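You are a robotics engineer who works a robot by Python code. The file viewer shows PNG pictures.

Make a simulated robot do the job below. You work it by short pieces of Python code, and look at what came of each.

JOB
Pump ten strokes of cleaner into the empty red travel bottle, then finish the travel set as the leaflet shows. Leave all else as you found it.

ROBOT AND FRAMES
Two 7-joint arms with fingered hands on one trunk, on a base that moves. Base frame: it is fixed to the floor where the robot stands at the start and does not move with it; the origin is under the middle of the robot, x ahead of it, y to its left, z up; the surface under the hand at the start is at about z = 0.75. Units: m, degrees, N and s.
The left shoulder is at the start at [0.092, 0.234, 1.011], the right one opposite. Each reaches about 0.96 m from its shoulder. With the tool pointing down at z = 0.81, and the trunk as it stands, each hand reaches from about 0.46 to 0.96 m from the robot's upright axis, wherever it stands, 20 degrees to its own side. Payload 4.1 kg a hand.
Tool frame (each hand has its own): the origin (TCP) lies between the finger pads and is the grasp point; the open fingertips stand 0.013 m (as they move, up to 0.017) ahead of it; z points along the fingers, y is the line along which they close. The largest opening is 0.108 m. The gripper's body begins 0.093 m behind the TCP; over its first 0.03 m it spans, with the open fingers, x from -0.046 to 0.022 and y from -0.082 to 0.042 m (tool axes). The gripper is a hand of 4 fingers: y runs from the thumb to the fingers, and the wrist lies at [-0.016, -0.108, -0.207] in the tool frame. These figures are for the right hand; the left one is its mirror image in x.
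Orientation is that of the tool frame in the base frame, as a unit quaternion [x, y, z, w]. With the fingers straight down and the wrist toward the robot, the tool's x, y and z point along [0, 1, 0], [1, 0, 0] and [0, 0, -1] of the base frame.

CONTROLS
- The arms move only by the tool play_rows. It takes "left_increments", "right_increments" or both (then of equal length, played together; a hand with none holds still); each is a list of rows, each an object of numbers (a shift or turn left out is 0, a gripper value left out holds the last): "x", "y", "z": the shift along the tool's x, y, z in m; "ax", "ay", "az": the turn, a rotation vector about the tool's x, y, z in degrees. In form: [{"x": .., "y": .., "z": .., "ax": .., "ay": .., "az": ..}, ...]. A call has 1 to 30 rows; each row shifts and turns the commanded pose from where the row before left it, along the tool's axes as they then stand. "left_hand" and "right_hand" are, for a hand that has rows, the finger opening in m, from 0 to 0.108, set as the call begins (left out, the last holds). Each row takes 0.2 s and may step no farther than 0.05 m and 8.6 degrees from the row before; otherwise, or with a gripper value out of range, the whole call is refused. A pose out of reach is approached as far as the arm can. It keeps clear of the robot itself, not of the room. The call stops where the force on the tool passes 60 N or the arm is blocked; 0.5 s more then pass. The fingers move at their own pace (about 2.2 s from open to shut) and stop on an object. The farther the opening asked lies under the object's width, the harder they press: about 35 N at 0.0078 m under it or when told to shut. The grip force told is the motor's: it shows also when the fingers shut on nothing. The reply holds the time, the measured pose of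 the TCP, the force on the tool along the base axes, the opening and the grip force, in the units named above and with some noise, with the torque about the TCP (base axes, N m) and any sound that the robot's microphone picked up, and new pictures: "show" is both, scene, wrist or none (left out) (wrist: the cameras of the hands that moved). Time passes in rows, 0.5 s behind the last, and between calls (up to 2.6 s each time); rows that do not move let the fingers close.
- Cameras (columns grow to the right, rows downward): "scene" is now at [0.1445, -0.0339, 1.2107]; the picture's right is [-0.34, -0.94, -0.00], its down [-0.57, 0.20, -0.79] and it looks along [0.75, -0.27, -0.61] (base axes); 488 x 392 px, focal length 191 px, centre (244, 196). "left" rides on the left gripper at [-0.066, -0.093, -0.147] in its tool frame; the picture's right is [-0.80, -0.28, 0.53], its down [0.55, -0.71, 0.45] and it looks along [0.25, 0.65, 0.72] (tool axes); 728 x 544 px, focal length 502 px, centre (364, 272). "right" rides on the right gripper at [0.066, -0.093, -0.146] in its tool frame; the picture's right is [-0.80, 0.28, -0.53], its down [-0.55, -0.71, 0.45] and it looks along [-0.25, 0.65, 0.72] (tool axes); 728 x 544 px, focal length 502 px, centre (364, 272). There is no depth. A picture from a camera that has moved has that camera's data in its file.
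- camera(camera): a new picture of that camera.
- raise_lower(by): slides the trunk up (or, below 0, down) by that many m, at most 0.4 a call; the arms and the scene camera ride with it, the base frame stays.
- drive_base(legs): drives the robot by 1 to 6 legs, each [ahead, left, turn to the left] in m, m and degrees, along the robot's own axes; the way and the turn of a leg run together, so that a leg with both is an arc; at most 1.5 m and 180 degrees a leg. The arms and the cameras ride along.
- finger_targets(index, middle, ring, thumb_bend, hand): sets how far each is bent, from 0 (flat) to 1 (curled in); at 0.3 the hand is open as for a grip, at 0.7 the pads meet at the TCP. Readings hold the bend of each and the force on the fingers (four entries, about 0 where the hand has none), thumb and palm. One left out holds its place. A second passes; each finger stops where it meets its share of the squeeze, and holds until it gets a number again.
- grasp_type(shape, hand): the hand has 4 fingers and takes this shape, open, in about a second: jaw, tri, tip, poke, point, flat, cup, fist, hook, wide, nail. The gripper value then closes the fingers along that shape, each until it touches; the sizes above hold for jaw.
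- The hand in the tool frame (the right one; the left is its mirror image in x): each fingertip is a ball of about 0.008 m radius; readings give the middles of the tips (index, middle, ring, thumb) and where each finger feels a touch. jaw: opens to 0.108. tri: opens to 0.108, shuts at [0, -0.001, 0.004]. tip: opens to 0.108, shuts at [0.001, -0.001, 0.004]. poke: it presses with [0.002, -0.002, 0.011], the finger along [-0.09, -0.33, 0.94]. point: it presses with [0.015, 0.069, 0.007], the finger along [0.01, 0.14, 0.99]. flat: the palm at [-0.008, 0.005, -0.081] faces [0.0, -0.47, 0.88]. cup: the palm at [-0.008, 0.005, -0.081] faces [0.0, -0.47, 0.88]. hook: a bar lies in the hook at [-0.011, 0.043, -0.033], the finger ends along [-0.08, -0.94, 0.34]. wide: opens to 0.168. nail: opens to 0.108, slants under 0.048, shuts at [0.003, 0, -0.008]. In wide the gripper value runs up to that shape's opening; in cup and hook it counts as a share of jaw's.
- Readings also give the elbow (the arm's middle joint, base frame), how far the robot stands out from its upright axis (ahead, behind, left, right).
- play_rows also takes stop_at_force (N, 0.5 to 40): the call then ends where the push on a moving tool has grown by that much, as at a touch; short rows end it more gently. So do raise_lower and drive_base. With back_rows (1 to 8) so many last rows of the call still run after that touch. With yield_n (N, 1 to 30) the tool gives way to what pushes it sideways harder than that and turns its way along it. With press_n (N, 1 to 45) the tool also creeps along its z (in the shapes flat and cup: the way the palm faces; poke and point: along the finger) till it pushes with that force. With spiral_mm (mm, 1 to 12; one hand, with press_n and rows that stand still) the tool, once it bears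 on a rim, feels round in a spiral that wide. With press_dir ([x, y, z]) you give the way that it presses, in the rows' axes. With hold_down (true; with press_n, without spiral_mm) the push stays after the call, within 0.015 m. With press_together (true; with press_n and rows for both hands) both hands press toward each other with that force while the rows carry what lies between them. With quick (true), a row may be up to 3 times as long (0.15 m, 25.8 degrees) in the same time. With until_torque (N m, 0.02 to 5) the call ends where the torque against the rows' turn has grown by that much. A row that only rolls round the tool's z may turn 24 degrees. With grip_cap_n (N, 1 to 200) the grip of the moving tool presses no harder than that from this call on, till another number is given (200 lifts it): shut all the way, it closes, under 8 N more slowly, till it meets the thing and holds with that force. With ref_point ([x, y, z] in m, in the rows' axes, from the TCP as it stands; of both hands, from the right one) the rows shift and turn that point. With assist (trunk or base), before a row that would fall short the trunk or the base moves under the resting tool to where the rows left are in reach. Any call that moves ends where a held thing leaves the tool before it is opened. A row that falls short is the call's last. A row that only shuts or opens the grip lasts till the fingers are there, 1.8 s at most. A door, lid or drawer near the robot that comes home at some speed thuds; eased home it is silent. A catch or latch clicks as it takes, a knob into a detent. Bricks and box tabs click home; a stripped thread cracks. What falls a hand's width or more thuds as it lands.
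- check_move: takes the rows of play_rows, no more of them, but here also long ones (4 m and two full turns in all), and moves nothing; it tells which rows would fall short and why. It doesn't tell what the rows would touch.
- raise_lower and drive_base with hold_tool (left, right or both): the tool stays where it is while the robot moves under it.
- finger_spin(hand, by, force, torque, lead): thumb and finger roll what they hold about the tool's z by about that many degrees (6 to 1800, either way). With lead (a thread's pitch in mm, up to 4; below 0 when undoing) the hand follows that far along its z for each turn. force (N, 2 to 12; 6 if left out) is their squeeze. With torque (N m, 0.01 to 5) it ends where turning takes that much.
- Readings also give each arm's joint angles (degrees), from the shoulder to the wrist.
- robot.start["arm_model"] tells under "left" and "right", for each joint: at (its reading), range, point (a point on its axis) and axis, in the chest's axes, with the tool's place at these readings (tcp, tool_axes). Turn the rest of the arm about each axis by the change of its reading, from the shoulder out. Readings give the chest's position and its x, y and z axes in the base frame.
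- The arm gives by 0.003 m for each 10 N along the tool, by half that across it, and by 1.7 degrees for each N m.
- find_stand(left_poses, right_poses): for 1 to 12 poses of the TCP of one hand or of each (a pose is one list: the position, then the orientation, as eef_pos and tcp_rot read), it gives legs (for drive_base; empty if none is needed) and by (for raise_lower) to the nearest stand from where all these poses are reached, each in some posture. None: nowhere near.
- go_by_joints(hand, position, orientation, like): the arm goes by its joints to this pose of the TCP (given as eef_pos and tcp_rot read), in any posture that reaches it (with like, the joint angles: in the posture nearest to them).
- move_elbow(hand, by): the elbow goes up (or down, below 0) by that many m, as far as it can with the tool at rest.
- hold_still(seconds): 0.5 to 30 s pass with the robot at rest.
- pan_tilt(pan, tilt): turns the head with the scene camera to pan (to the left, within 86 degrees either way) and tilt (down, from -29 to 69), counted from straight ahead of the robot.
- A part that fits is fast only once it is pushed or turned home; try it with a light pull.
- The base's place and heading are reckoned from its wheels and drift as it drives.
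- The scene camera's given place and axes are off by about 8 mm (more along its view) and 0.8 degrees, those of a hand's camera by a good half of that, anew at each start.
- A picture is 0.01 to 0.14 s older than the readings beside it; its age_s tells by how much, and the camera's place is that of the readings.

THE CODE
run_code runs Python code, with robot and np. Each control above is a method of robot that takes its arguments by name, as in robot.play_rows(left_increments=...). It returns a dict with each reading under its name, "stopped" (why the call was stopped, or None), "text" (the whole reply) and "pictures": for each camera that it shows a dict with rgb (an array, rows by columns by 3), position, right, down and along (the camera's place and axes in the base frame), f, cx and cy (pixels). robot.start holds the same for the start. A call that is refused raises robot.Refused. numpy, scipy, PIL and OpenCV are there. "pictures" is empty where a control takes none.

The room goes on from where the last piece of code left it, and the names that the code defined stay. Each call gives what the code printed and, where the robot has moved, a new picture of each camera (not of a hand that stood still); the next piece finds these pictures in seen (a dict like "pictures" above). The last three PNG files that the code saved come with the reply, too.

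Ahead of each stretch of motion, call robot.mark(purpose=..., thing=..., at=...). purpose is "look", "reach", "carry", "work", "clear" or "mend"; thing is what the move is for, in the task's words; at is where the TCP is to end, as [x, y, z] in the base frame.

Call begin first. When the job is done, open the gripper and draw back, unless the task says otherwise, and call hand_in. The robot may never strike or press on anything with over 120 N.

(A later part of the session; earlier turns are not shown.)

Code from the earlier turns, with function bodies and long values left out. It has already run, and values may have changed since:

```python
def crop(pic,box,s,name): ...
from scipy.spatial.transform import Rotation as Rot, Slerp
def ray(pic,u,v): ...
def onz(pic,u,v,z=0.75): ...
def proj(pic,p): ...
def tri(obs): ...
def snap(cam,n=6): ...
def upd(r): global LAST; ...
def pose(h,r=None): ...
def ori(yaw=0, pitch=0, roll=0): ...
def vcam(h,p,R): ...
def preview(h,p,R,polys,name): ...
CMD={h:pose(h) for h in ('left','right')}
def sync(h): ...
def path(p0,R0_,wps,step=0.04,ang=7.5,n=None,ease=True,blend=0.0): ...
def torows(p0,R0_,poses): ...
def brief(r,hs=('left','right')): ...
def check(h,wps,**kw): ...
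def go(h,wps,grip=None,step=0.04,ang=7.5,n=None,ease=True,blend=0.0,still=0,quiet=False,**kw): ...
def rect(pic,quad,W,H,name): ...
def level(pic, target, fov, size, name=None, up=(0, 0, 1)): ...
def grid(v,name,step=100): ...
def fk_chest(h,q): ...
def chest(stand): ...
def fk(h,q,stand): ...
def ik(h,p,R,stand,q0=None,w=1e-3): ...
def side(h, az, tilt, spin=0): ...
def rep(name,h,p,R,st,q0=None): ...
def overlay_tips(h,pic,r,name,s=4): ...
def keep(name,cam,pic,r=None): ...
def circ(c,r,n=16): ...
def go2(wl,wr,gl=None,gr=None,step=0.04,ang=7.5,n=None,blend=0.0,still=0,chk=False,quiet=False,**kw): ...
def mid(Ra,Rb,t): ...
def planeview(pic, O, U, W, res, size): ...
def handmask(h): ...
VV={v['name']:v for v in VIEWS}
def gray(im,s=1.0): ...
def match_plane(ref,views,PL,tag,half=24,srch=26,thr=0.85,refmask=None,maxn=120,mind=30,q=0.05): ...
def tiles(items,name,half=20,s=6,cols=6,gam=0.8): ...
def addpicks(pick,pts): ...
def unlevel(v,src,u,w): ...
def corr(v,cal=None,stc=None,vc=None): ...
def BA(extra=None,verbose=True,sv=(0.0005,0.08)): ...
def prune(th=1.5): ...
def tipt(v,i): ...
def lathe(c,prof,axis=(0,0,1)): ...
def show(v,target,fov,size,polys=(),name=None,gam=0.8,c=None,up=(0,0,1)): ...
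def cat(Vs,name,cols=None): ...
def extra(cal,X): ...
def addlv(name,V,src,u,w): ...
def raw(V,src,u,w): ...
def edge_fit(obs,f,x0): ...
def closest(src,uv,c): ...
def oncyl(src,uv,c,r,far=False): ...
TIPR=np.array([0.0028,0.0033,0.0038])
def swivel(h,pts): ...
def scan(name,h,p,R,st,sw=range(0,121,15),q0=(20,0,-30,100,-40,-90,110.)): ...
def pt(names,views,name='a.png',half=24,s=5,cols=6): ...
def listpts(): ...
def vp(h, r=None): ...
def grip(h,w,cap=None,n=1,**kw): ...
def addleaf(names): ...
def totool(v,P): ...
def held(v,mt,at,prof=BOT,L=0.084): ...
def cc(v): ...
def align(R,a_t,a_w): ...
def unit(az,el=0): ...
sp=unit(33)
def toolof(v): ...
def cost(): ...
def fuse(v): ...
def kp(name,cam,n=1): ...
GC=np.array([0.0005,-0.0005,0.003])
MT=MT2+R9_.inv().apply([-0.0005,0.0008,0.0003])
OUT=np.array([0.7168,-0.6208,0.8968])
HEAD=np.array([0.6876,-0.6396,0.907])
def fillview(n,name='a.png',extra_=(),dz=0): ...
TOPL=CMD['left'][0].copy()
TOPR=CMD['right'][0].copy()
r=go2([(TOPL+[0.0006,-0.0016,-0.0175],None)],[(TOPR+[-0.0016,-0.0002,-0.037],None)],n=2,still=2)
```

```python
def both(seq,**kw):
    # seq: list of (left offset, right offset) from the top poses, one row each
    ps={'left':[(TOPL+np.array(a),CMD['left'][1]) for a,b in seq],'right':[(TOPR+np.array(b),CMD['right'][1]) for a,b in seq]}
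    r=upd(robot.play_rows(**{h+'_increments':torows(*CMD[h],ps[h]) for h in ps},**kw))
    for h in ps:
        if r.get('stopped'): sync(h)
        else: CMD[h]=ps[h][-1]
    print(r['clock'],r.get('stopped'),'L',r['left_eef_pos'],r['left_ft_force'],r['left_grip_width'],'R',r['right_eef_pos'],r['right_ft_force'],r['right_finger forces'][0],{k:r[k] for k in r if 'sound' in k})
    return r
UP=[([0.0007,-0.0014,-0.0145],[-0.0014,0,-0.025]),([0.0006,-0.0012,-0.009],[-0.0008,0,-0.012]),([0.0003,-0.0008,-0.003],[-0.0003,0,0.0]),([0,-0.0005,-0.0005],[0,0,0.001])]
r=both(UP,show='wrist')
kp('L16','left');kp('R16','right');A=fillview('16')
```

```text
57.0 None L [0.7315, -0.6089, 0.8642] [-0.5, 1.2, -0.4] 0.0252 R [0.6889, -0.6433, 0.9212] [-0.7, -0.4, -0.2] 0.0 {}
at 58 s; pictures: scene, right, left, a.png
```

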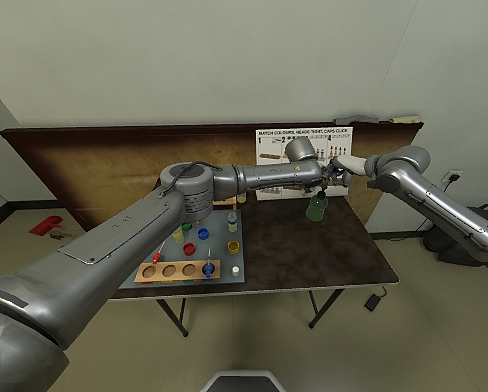

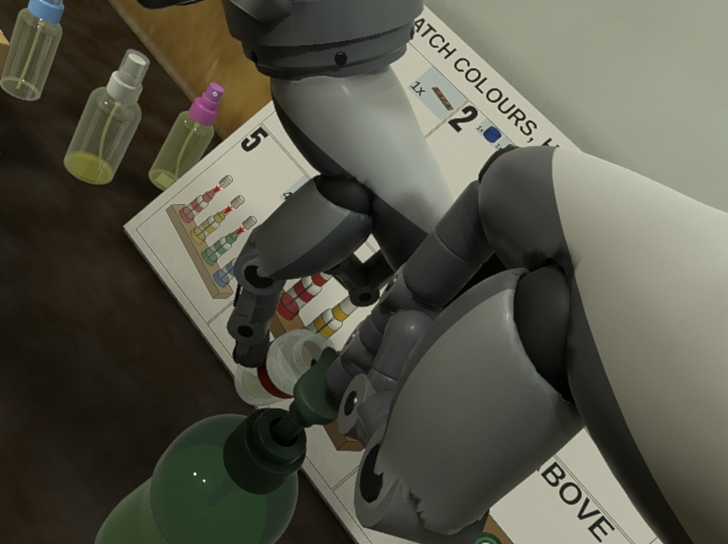

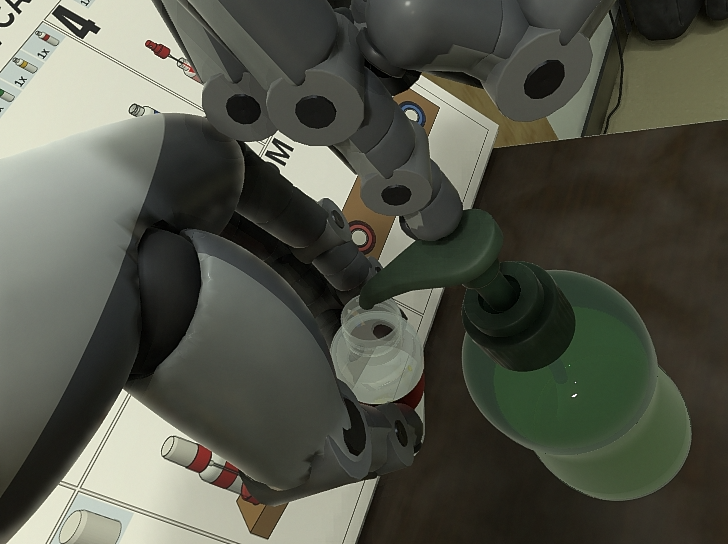

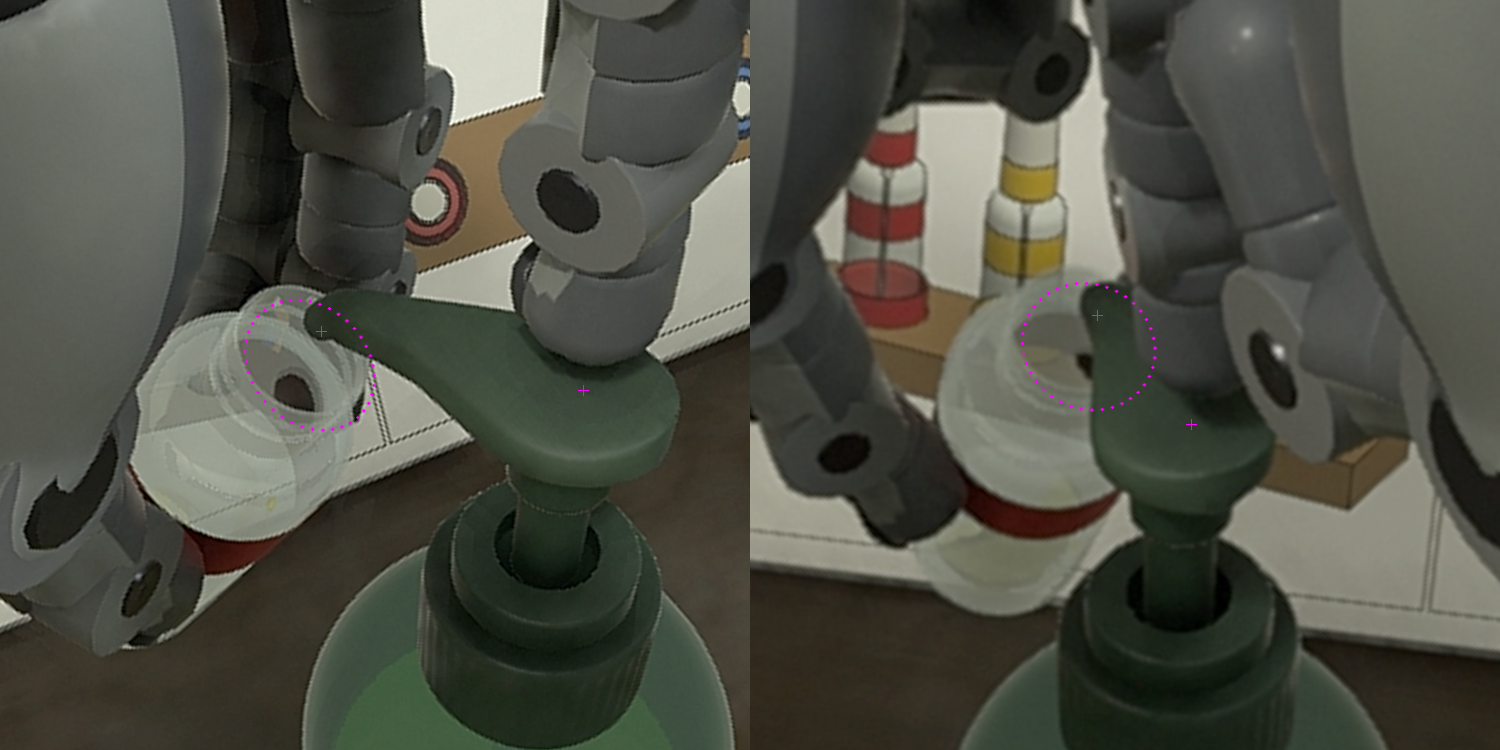

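```python
d,e=tri([(A[0],270,503),(A[1],315,495)]);print('drop',d,e)
def mouth_from(v,uv,L=0.0355):
    o,dd=ray(corr(v),*uv);p,R=v['tool'];ot=R.inv().apply(o-p)-GC;dt=R.inv().apply(dd)
    b=ot@dt;t=-b-np.sqrt(b*b-ot@ot+L*L);m=ot+t*dt;return m+GC,m/L
items=[(n,VV[n],np.array([378,325.])) for n in('L7','L8','L9','L10','L12','L13','L14','L15','L16')]
pick=tiles(items,'a.png',half=50,s=4,cols=3,gam=1.0)
cat([show(VV['L16'],d+[0,0,0.015],22,750,gam=1.1),show(VV['R16'],d+[0,0,0.0],16,750,gam=1.0)],'b.png')
```

```text
drop [ 0.7237 -0.6139  0.8571] [array([-0.1,  3.6]), array([ 1.8, -3.1])]
at 58 s; pictures: a.png, b.png
```

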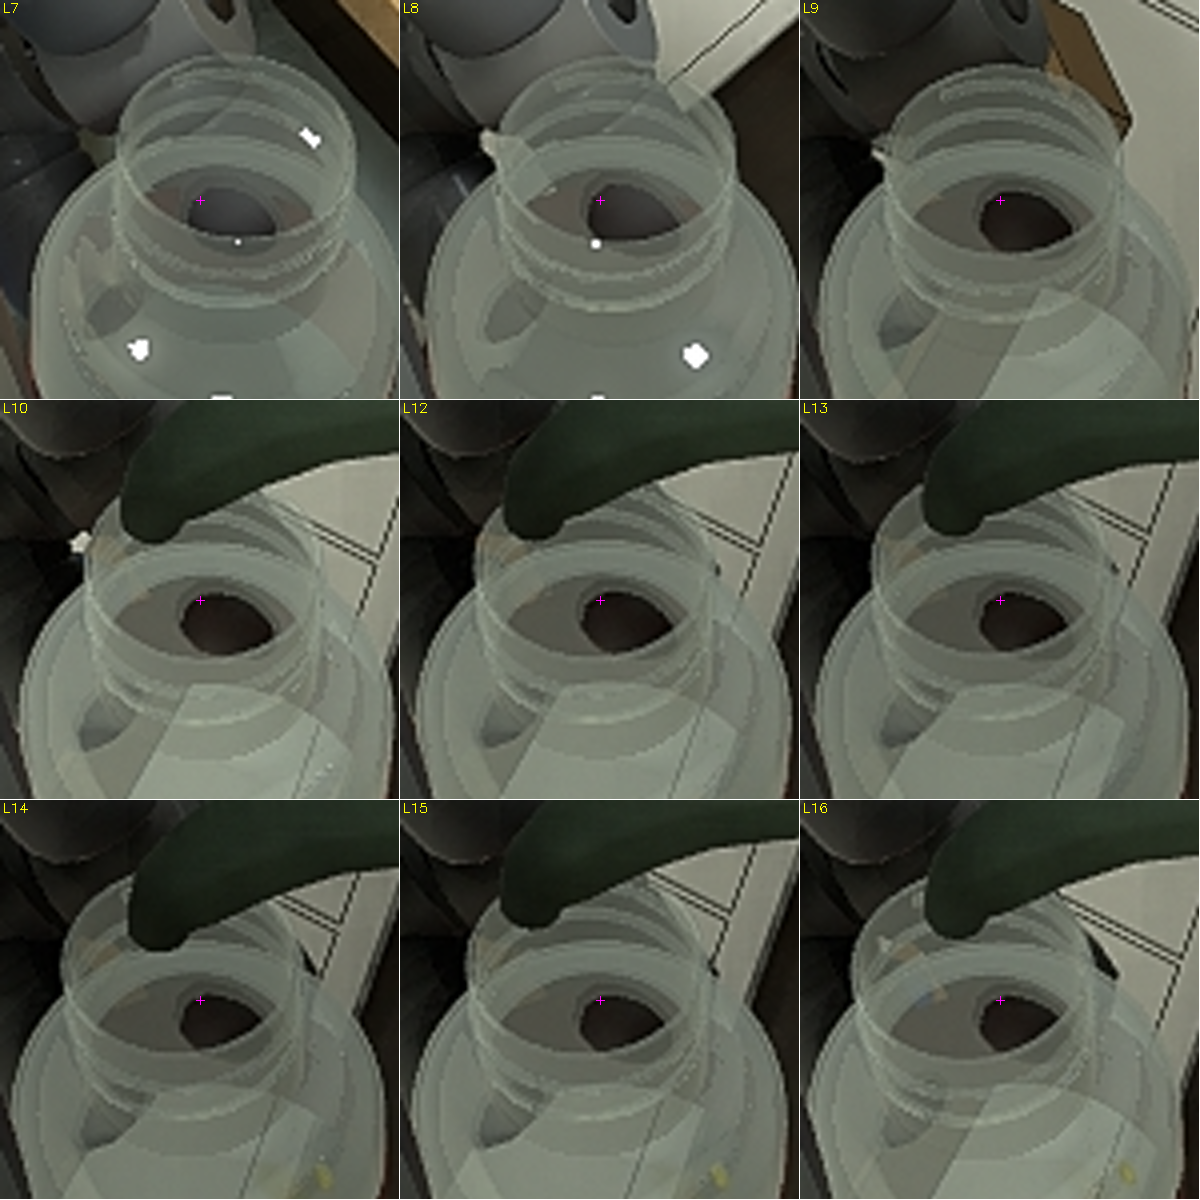

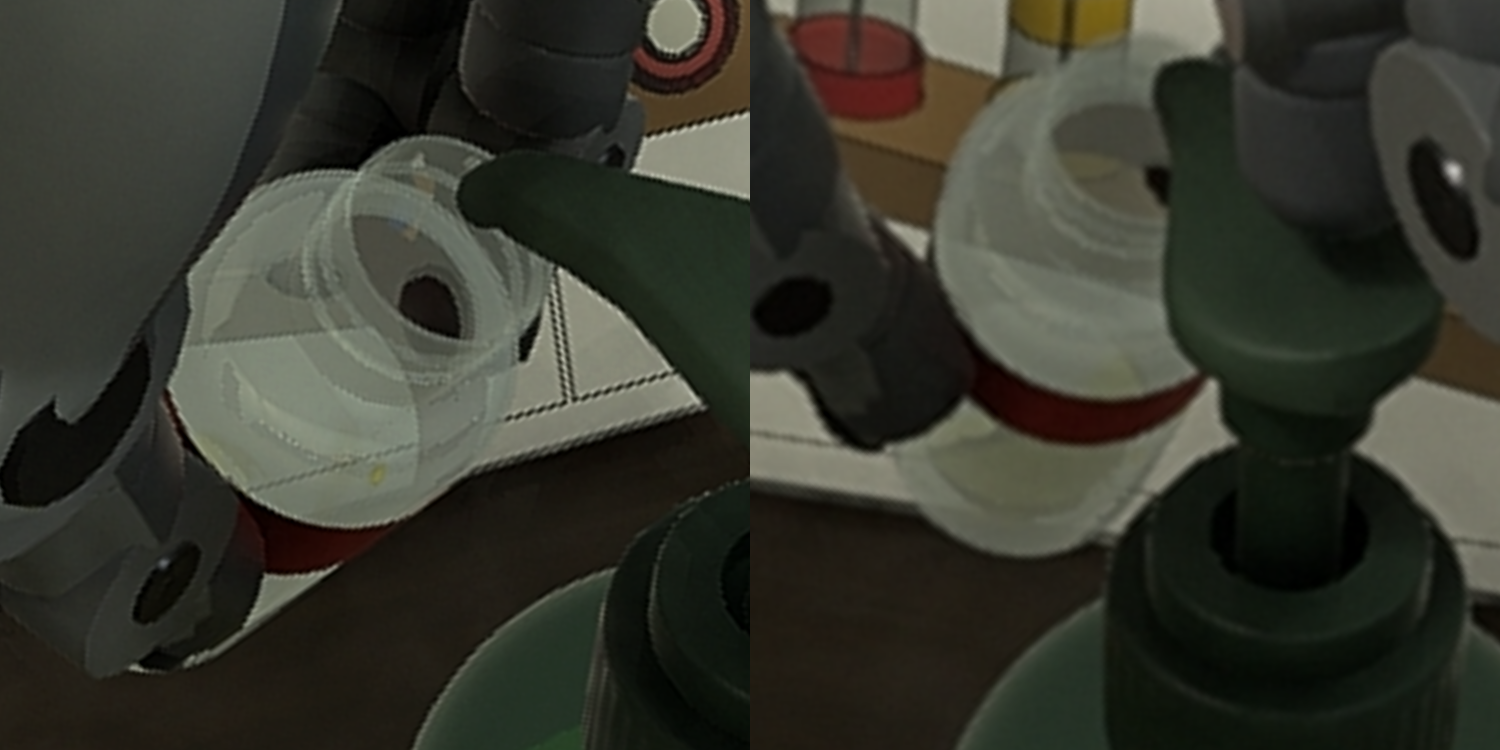

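```python
m9,a9=mouth_from(VV['L9'],(328+204/4,275+158/4),0.035);m16,a16=mouth_from(VV['L16'],(371.5,316.75),0.035);print(m9,a9,m16,a16,MT,np.degrees(np.arccos(a9@a16)))
def recorrect(m_old,a_old,m_new,a_new):
    global TOPL,RL
    Rn=align(RL,a_new,RL.apply(a_old));TOPL=TOPL+RL.apply(m_old)-Rn.apply(m_new);RL=Rn
RL=CMD['left'][1]
recorrect(m9,a9,m16,a16);MT=MT+m16-m9;AT=(MT-GC)/np.linalg.norm(MT-GC);mprev,aprev=m16,a16
def both(seq,**kw):
    ps={'left':[(TOPL+np.array(a),RL) for a,b in seq],'right':[(TOPR+np.array(b),CMD['right'][1]) for a,b in seq]}
    r=upd(robot.play_rows(**{h+'_increments':torows(*CMD[h],ps[h]) for h in ps},**kw))
    for h in ps:
        if r.get('stopped'): sync(h)
        else: CMD[h]=ps[h][-1]
    print(r['clock'],r.get('stopped'),'L',r['left_eef_pos'],r['left_ft_force'],r['left_grip_width'],r['left_grip_force'],'R',r['right_eef_pos'],r['right_ft_force'],r['right_finger forces'][0],{k:r[k] for k in r if 'sound' in k})
    return r
DOWN=[([0.0002,-0.0008,-0.001],[0,0,-0.009]),([0.0006,-0.0013,-0.004],[-0.0005,0,-0.017]),([0.0008,-0.0013,-0.009],[-0.0012,0.0002,-0.024]),([0.0008,-0.0015,-0.013],[-0.0016,0.0002,-0.030]),([0.0008,-0.0016,-0.015],[-0.0018,0.0002,-0.0345])]
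UP=[([0.0007,-0.0014,-0.013],[-0.0013,0,-0.023]),([0.0005,-0.0011,-0.006],[-0.0006,0,-0.009]),([0,-0.0006,-0.0008],[0,0,0.0])]
NS=1
robot.mark(purpose='work',thing='pump head of the cleaner dispenser, strokes 2 to 10',at=(TOPR-[0,0,0.02]).tolist())
r=both(DOWN,grip_cap_n=6);NS+=1
kp('L17','left');kp('R17','right');A=fillview('17',dz=-0.0135)
r=both(UP)
r=both(DOWN);NS+=1
kp('L18','left');kp('R18','right');A=fillview('18','b.png',dz=-0.0135)
r=both(UP);print('strokes',NS)
kp('L19','left');kp('R19','right');A=fillview('19','c.png')
```

```text
[-0.0184 -0.0006 -0.0265] [-0.5402 -0.0026 -0.8415] [-0.0163 -0.0001 -0.0277] [-0.4787  0.0126 -0.8779] [-0.0177 -0.001  -0.0272] 4.188192113366133
59.7 None L [0.7293, -0.6087, 0.8499] [2.1, 1.1, 0.2] 0.0243 5.8 R [0.687, -0.6438, 0.9001] [-0.4, -1.4, 28.0] 28.0 {}
61.4 None L [0.7302, -0.6087, 0.8632] [3.1, 1.8, 0.0] 0.0252 5.5 R [0.689, -0.644, 0.92] [-2.6, -1.9, 0.7] 0.0 {}
62.9 None L [0.7288, -0.6096, 0.8508] [1.7, 2.2, -1.5] 0.0253 6.4 R [0.6869, -0.6455, 0.9021] [-4.4, -4.8, 28.1] 26.3 {}
66.0 None L [0.7312, -0.6096, 0.864] [2.4, 1.5, 0.0] 0.0256 5.9 R [0.6885, -0.6465, 0.9182] [-3.7, -1.9, -1.0] 0.0 {}
strokes 3
at 66 s; pictures: scene, left, a.png, b.png, c.png
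```

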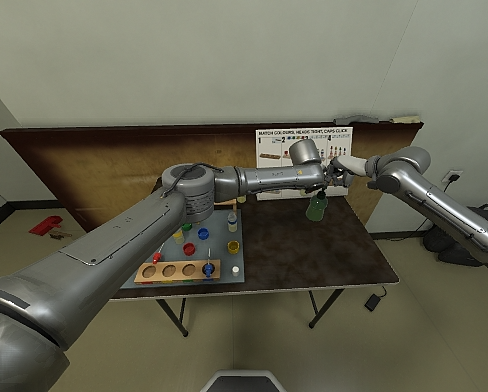

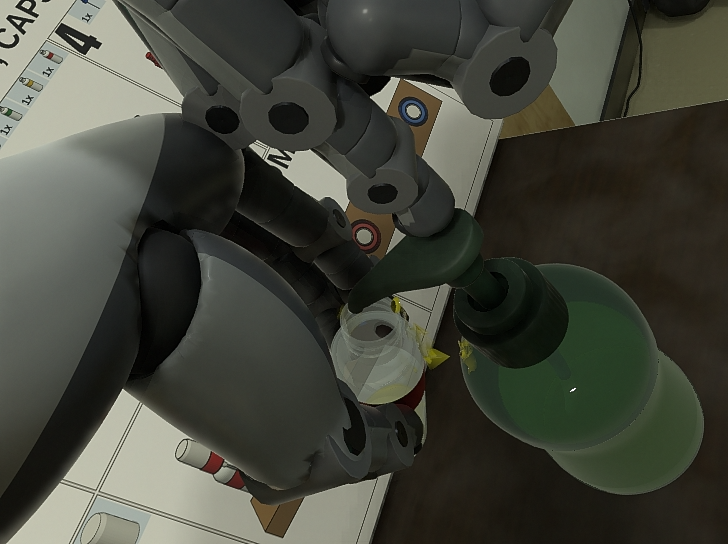

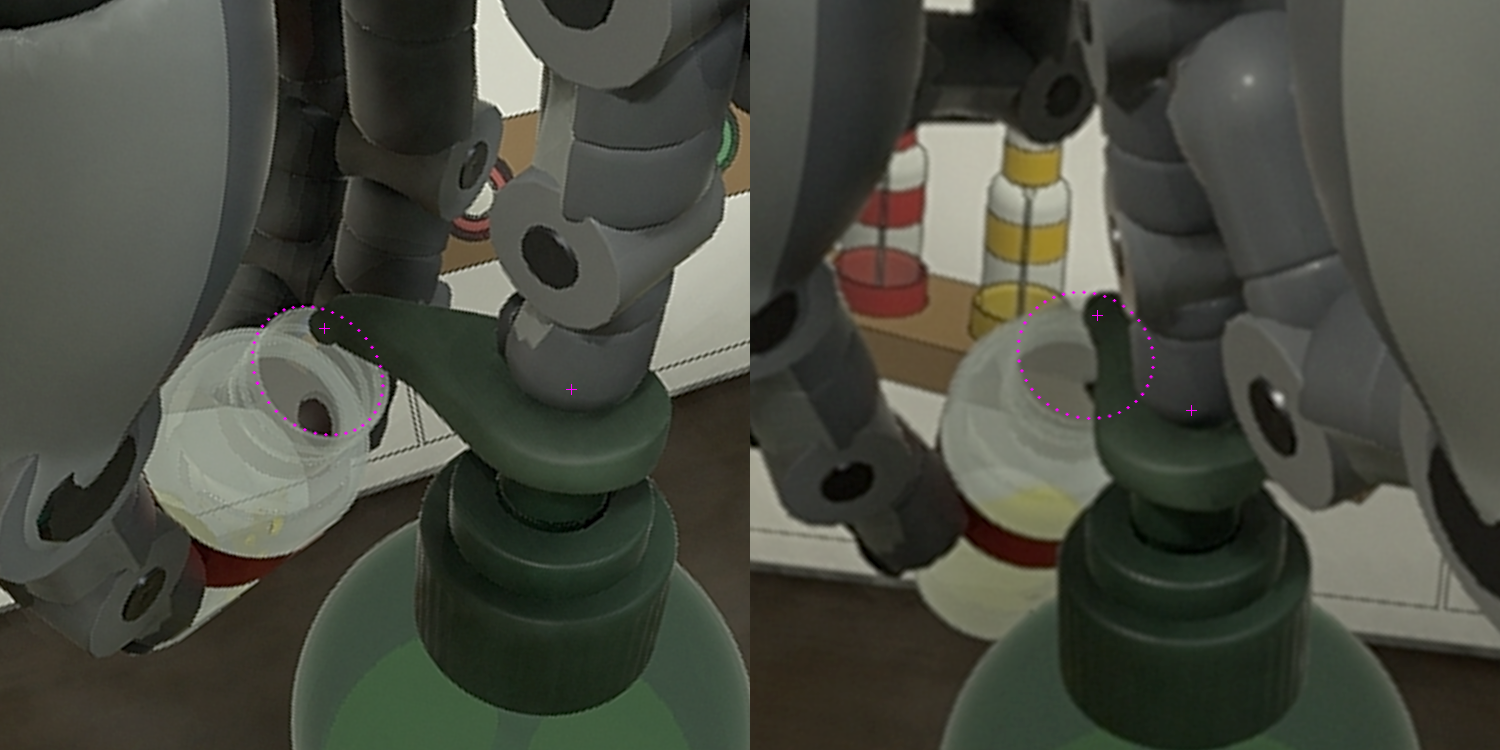

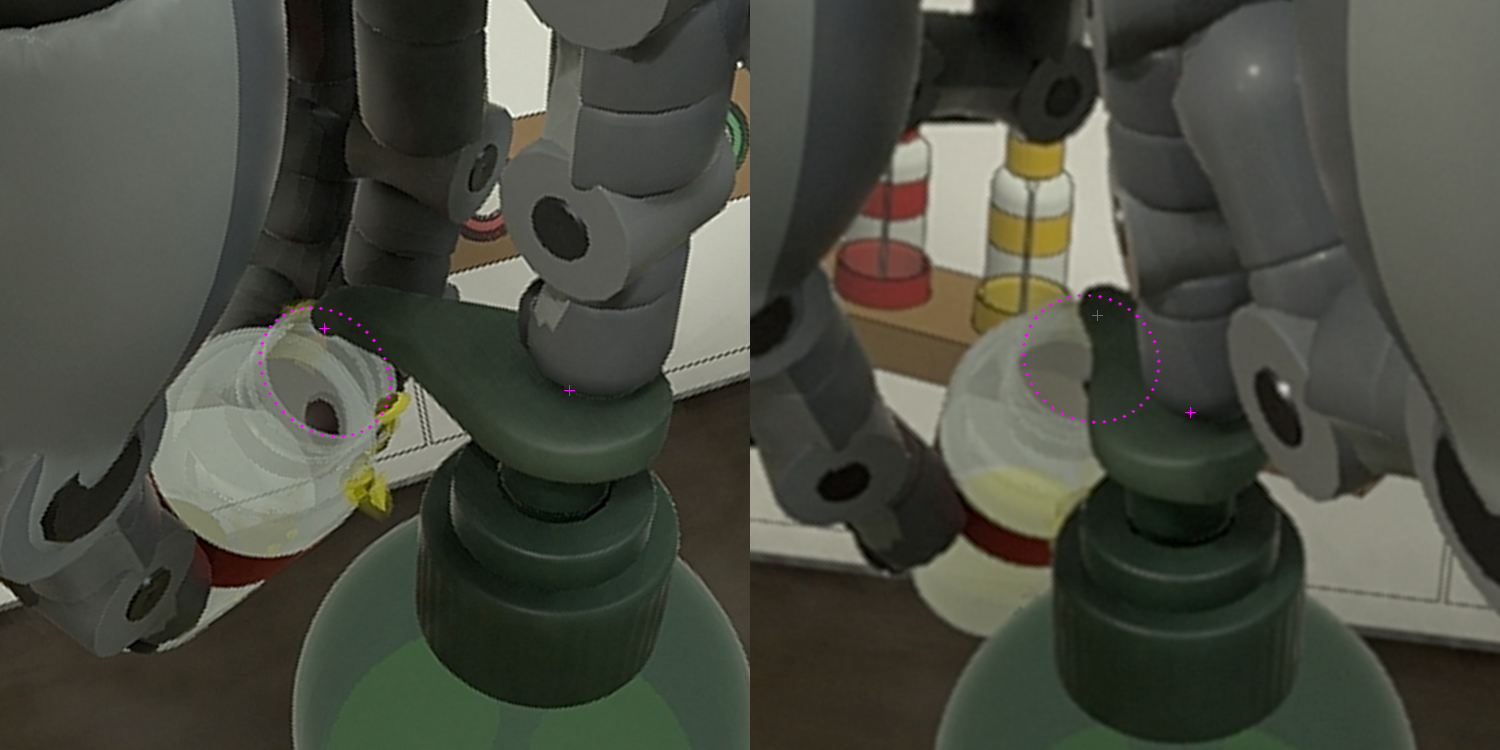

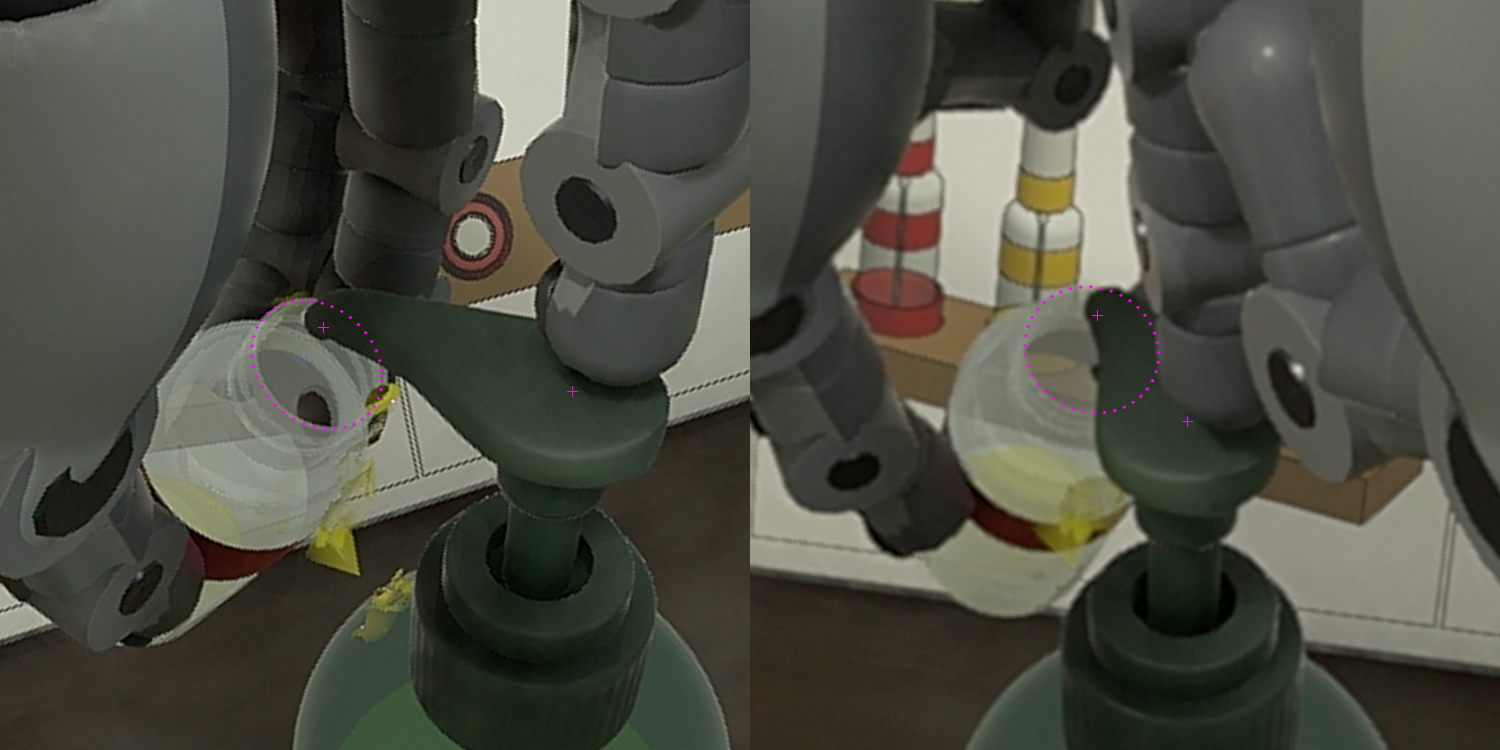

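```python
items=[(n,VV[n],np.array([372,325.])) for n in('L16','L17','L18','L19')]
pick=tiles(items,'a.png',half=50,s=5,cols=2,gam=0.9)
B1=[show(VV['L19'],OUT+[0,0,-0.008],16,700),show(VV['R19'],OUT+[0,0,-0.008],12,700),show(VV['L19'],OUT+[0,0,-0.07],45,700),show(VV['R19'],OUT+[0,0,-0.04],30,700)];cat(B1,'b.png',2)
```

```text
at 66 s; pictures: a.png, b.png
```

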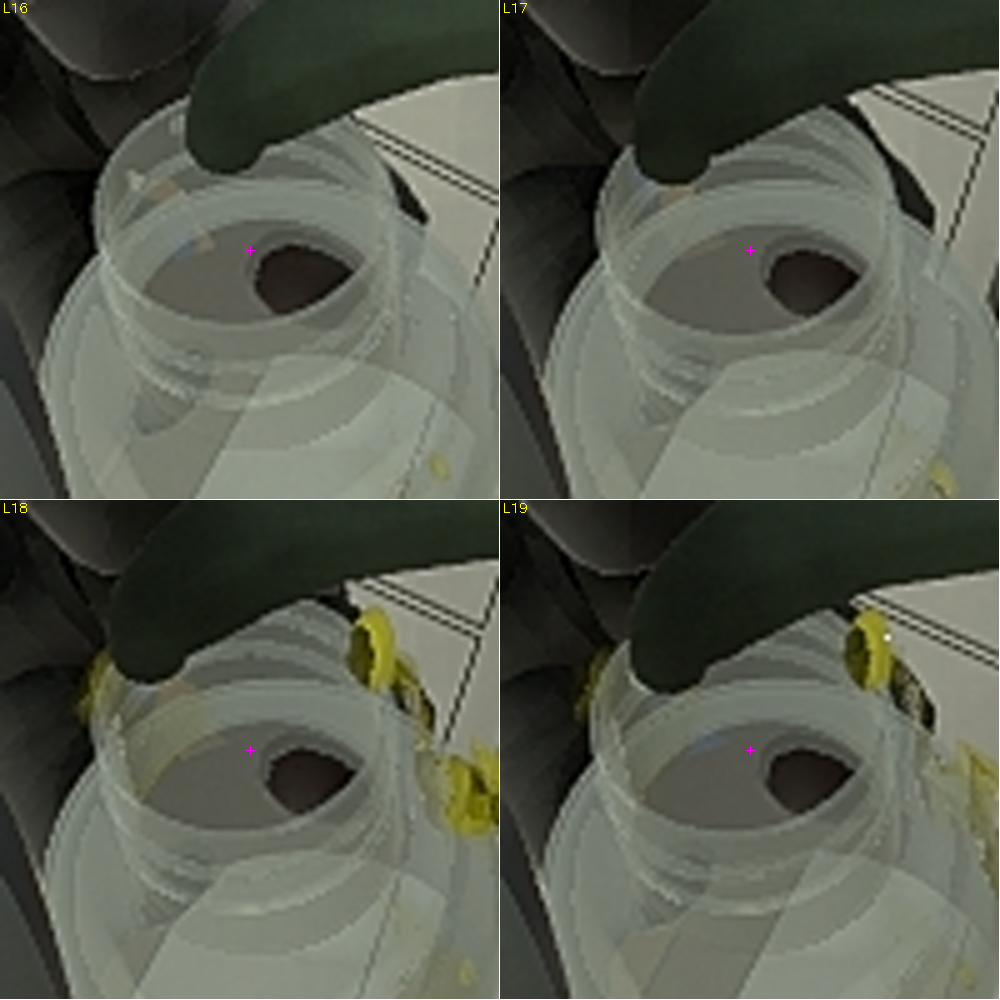

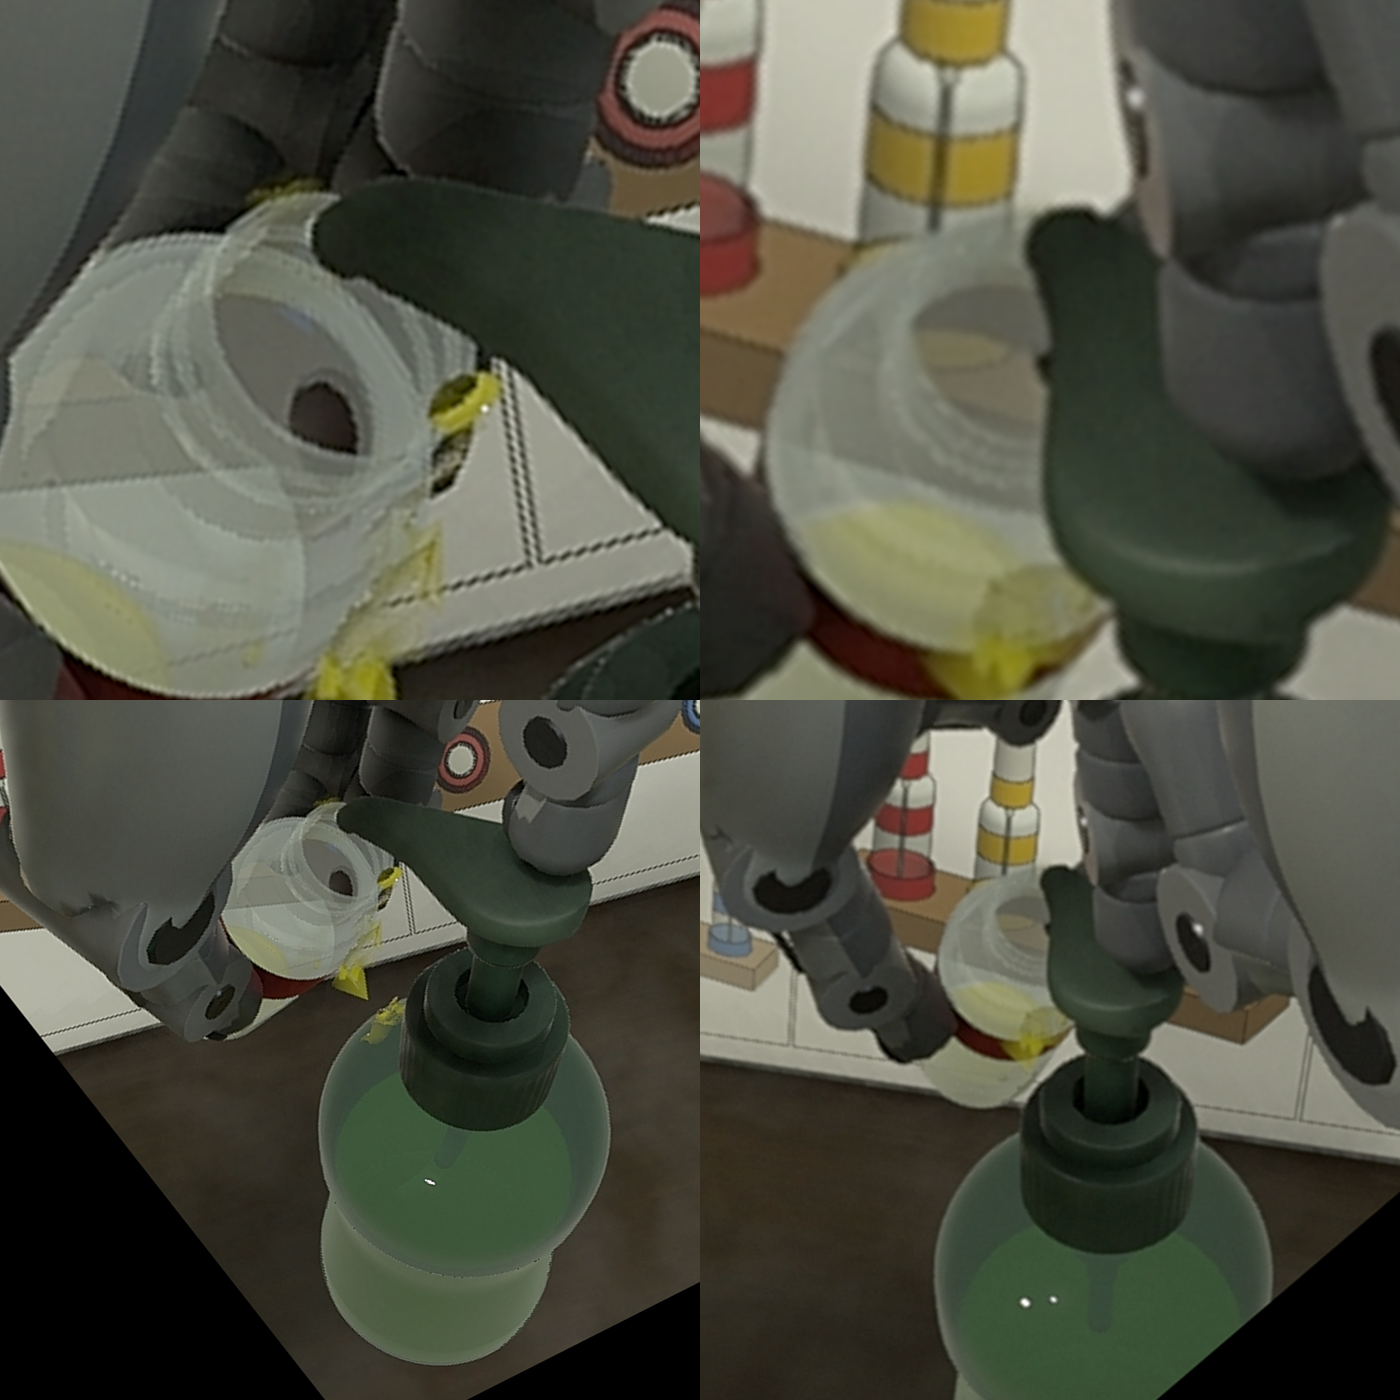

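```python
m19,a19=mouth_from(VV['L19'],(369.8,317.8),0.035)
o19,e=tri([(B1[0],337,255),(B1[1],362,245)]);pl_,Rl_=VV['L19']['tool'];MT=MT+m19-mprev;AT=(MT-GC)/np.linalg.norm(MT-GC);mprev,aprev=m19,a19
mw=pl_+Rl_.apply(MT);sq=unit(123)
print(o19,e,mw,'out,side,up',np.array([(mw-o19)@sp,(mw-o19)@sq,(mw-o19)[2]])*1000,Rl_.apply(AT))
print('cmd mouth',CMD['left'][0]+CMD['left'][1].apply(MT))
Rn=Rot.from_euler('z',-9,degrees=True)*RL
mt_cmd=TOPL+RL.apply(MT)+0.0025*sp+[0,-0.0005,0.0025]
TOPL=mt_cmd-Rn.apply(MT);RL=Rn
tipw=TOPR+CMD['right'][1].apply(TIPR);RP=ori(42,19);TOPR=tipw-RP.apply(TIPR)
robot.mark(purpose='mend',thing='red bottle under the spout, hands apart',at=TOPL.tolist())
r=go2([(TOPL,RL)],[(TOPR,RP)],n=3,still=2)
kp('L20','left');kp('R20','right');A=fillview('20','c.png')
B1=[show(VV['L20'],OUT+[0,0,-0.008],16,700),show(VV['R20'],OUT+[0,0,-0.008],12,700)];cat(B1,'b.png',2)
```

```text
[ 0.7195 -0.6207  0.8954] [array([ -0.1, -10.2]), array([-3. ,  8.5])] [ 0.7171 -0.6194  0.8913] out,side,up [-1.2885  2.3362 -4.0891] [-0.4086 -0.3095  0.8586]
cmd mouth [ 0.7155 -0.6194  0.8921]
left p [ 0.7348 -0.6087  0.8665] z [ 0.115 -0.039 -0.993] y [ 0.605 -0.79   0.101] F [3.6, 4.7, -2.5] T [-0.4, 0.28, 0.04] w 0.0255 g 6.3 ff [3.1, 2.2, 0.0, 0.1, 5.1, 0.0] J [84.5, 2.5, -77.2, 55.8, 62.5, -43.3, 25.8]
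right p [ 0.6902 -0.6463  0.9219] z [ 0.246  0.225 -0.943] y [0.704 0.627 0.333] F [-2.8, -4.6, 1.6] T [0.21, -0.25, -0.11] w 0.0 g 0.1 ff [0.1, 0.0, 0.0, 0.1, 0.0, 0.0] J [33.9, 61.9, -24.4, 108.3, 75.7, -49.3, -3.5]
   left_mean force : [3.73, 4.45, -2.49]
   left_touch : [[-0.0064, 0.0139, 0.0028], [0.0068, 0.0141, 0.0048], None, [0.0007, -0.0156, 0.0029]]
   right_mean force : [-4.07, -4.39, 2.12]
   right_touch : [None, [-0.0126, 0.0422, -0.0268], None, None]
   left joints allow a turn about the tool's z of : [20.0, -60.0]
   right joints allow a turn about the tool's z of : [100.0, -170.0]
   left err mm [ 1.3  1.5 -1.6] deg [-0.48  0.66  0.16]
   right err mm [ 0.5 -2.5 -0.7] deg [ 0.49 -0.16 -0.25]
at 68 s; pictures: scene, right, left, c.png, b.png
```

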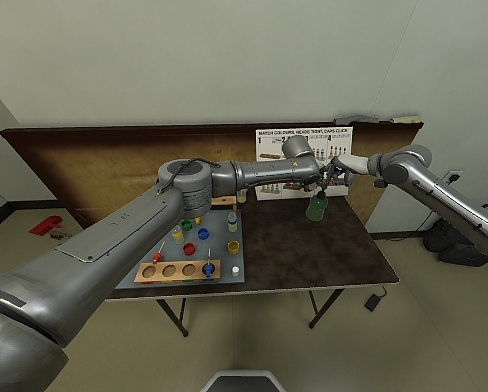

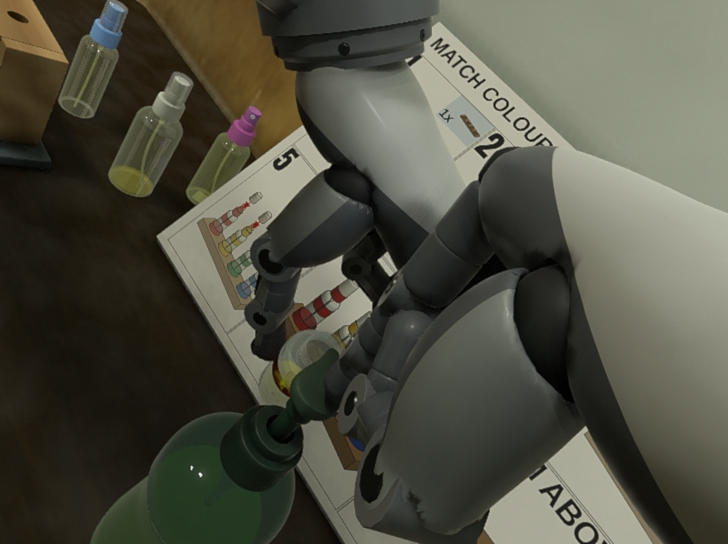

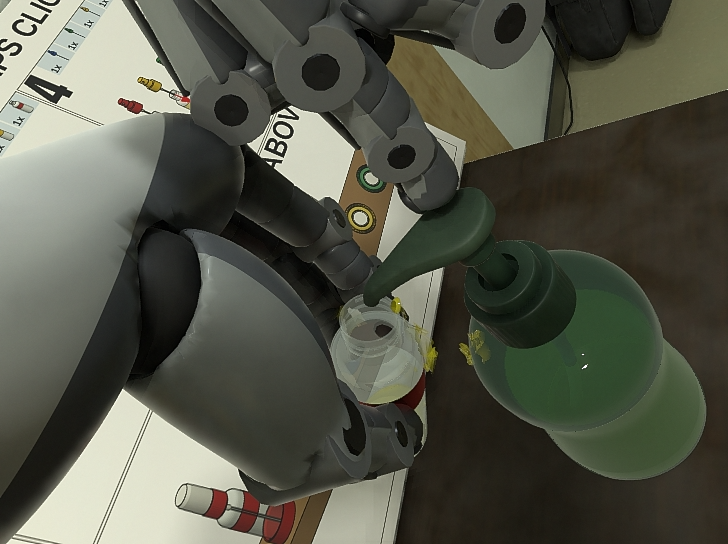

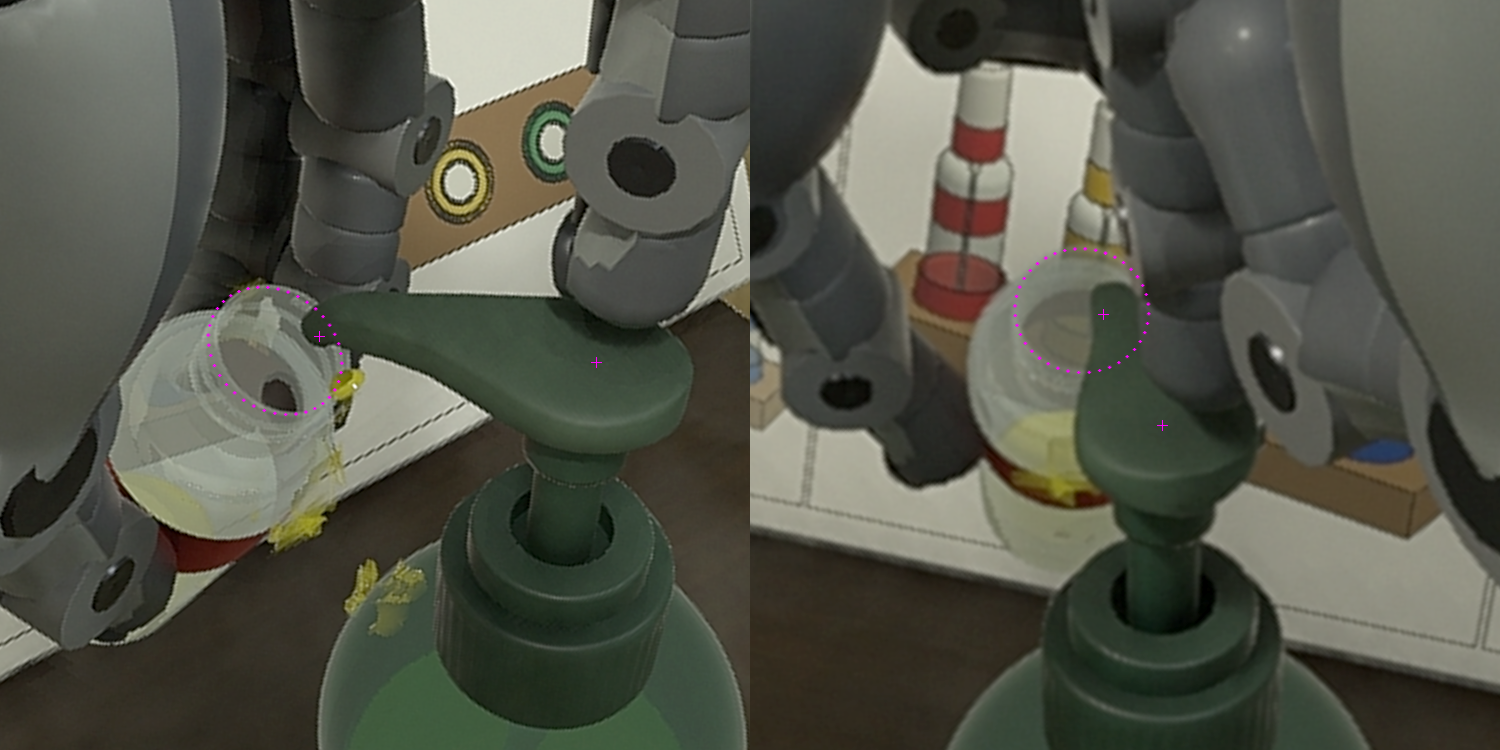

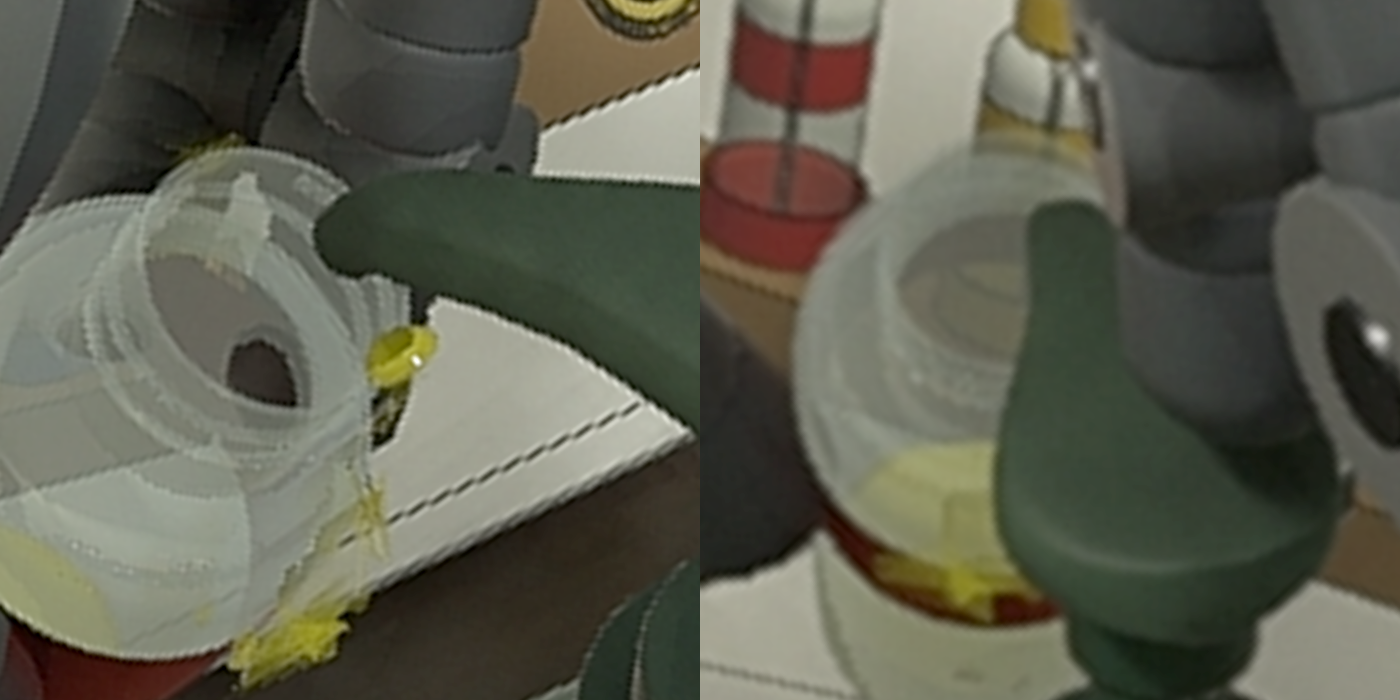

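```python
RP=ori(40,31);TOPR=tipw-RP.apply(TIPR)+[0,0,0.0005]
r=go2([(TOPL,RL)],[(TOPR,RP)],n=3,still=2)
kp('L21','left');kp('R21','right');A=fillview('21','c.png')
B1=[show(VV['L21'],OUT+[0,0,-0.008],16,700),show(VV['R21'],OUT+[0,0,-0.008],12,700)];cat(B1,'b.png',2)
pl_,Rl_=VV['L21']['tool'];mw=pl_+Rl_.apply(MT);print('out,side,up',np.array([(mw-OUT)@sp,(mw-OUT)@sq,(mw-OUT)[2]])*1000,Rl_.apply(AT))
pr,Rr=VV['R21']['tool'];print('tip-head',(pr+Rr.apply([0.003,0.001,0.0032])-HEAD)*1000,r['right_fingertips'][0])
```

```text
left p [ 0.7339 -0.6101  0.8677] z [ 0.122 -0.03  -0.992] y [ 0.6   -0.794  0.098] F [0.3, 0.2, 0.8] T [-0.01, 0.0, 0.04] w 0.0242 g 6.7 ff [2.9, 2.1, 0.0, 0.0, 4.8, 0.0] J [84.8, 2.2, -77.5, 55.8, 62.0, -43.6, 26.0]
right p [ 0.6892 -0.6467  0.9192] z [ 0.388  0.332 -0.86 ] y [0.657 0.554 0.511] F [-0.6, 0.5, 0.4] T [0.0, -0.02, 0.02] w 0.0 g 0.0 ff [0.0, 0.1, 0.0, 0.0, 0.0, 0.1] J [25.8, 59.9, -19.4, 110.5, 73.9, -38.0, -6.2]
   left_mean force : [0.12, 0.23, -0.15]
   left_touch : [[-0.0068, 0.0135, 0.0038], [0.0065, 0.0136, 0.0046], None, [0.0008, -0.0162, 0.0032]]
   right_mean force : [-0.46, -0.14, 0.23]
   left joints allow a turn about the tool's z of : [20.0, -60.0]
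   right joints allow a turn about the tool's z of : [120.0, -180.0]
   left err mm [ 0.4  0.1 -0.4] deg [ 0.05  0.22 -0.16]
   right err mm [ 0.  -2.6 -2.9] deg [-0.04  0.34  0.27]
out,side,up [ 3.2506  1.3479 -1.8156] [-0.4602 -0.2354  0.856 ]
tip-head [ 1.3197 -3.1895 10.052 ] [0.0032, -0.001, 0.0029]
at 70 s; pictures: scene, right, c.png, b.png
```

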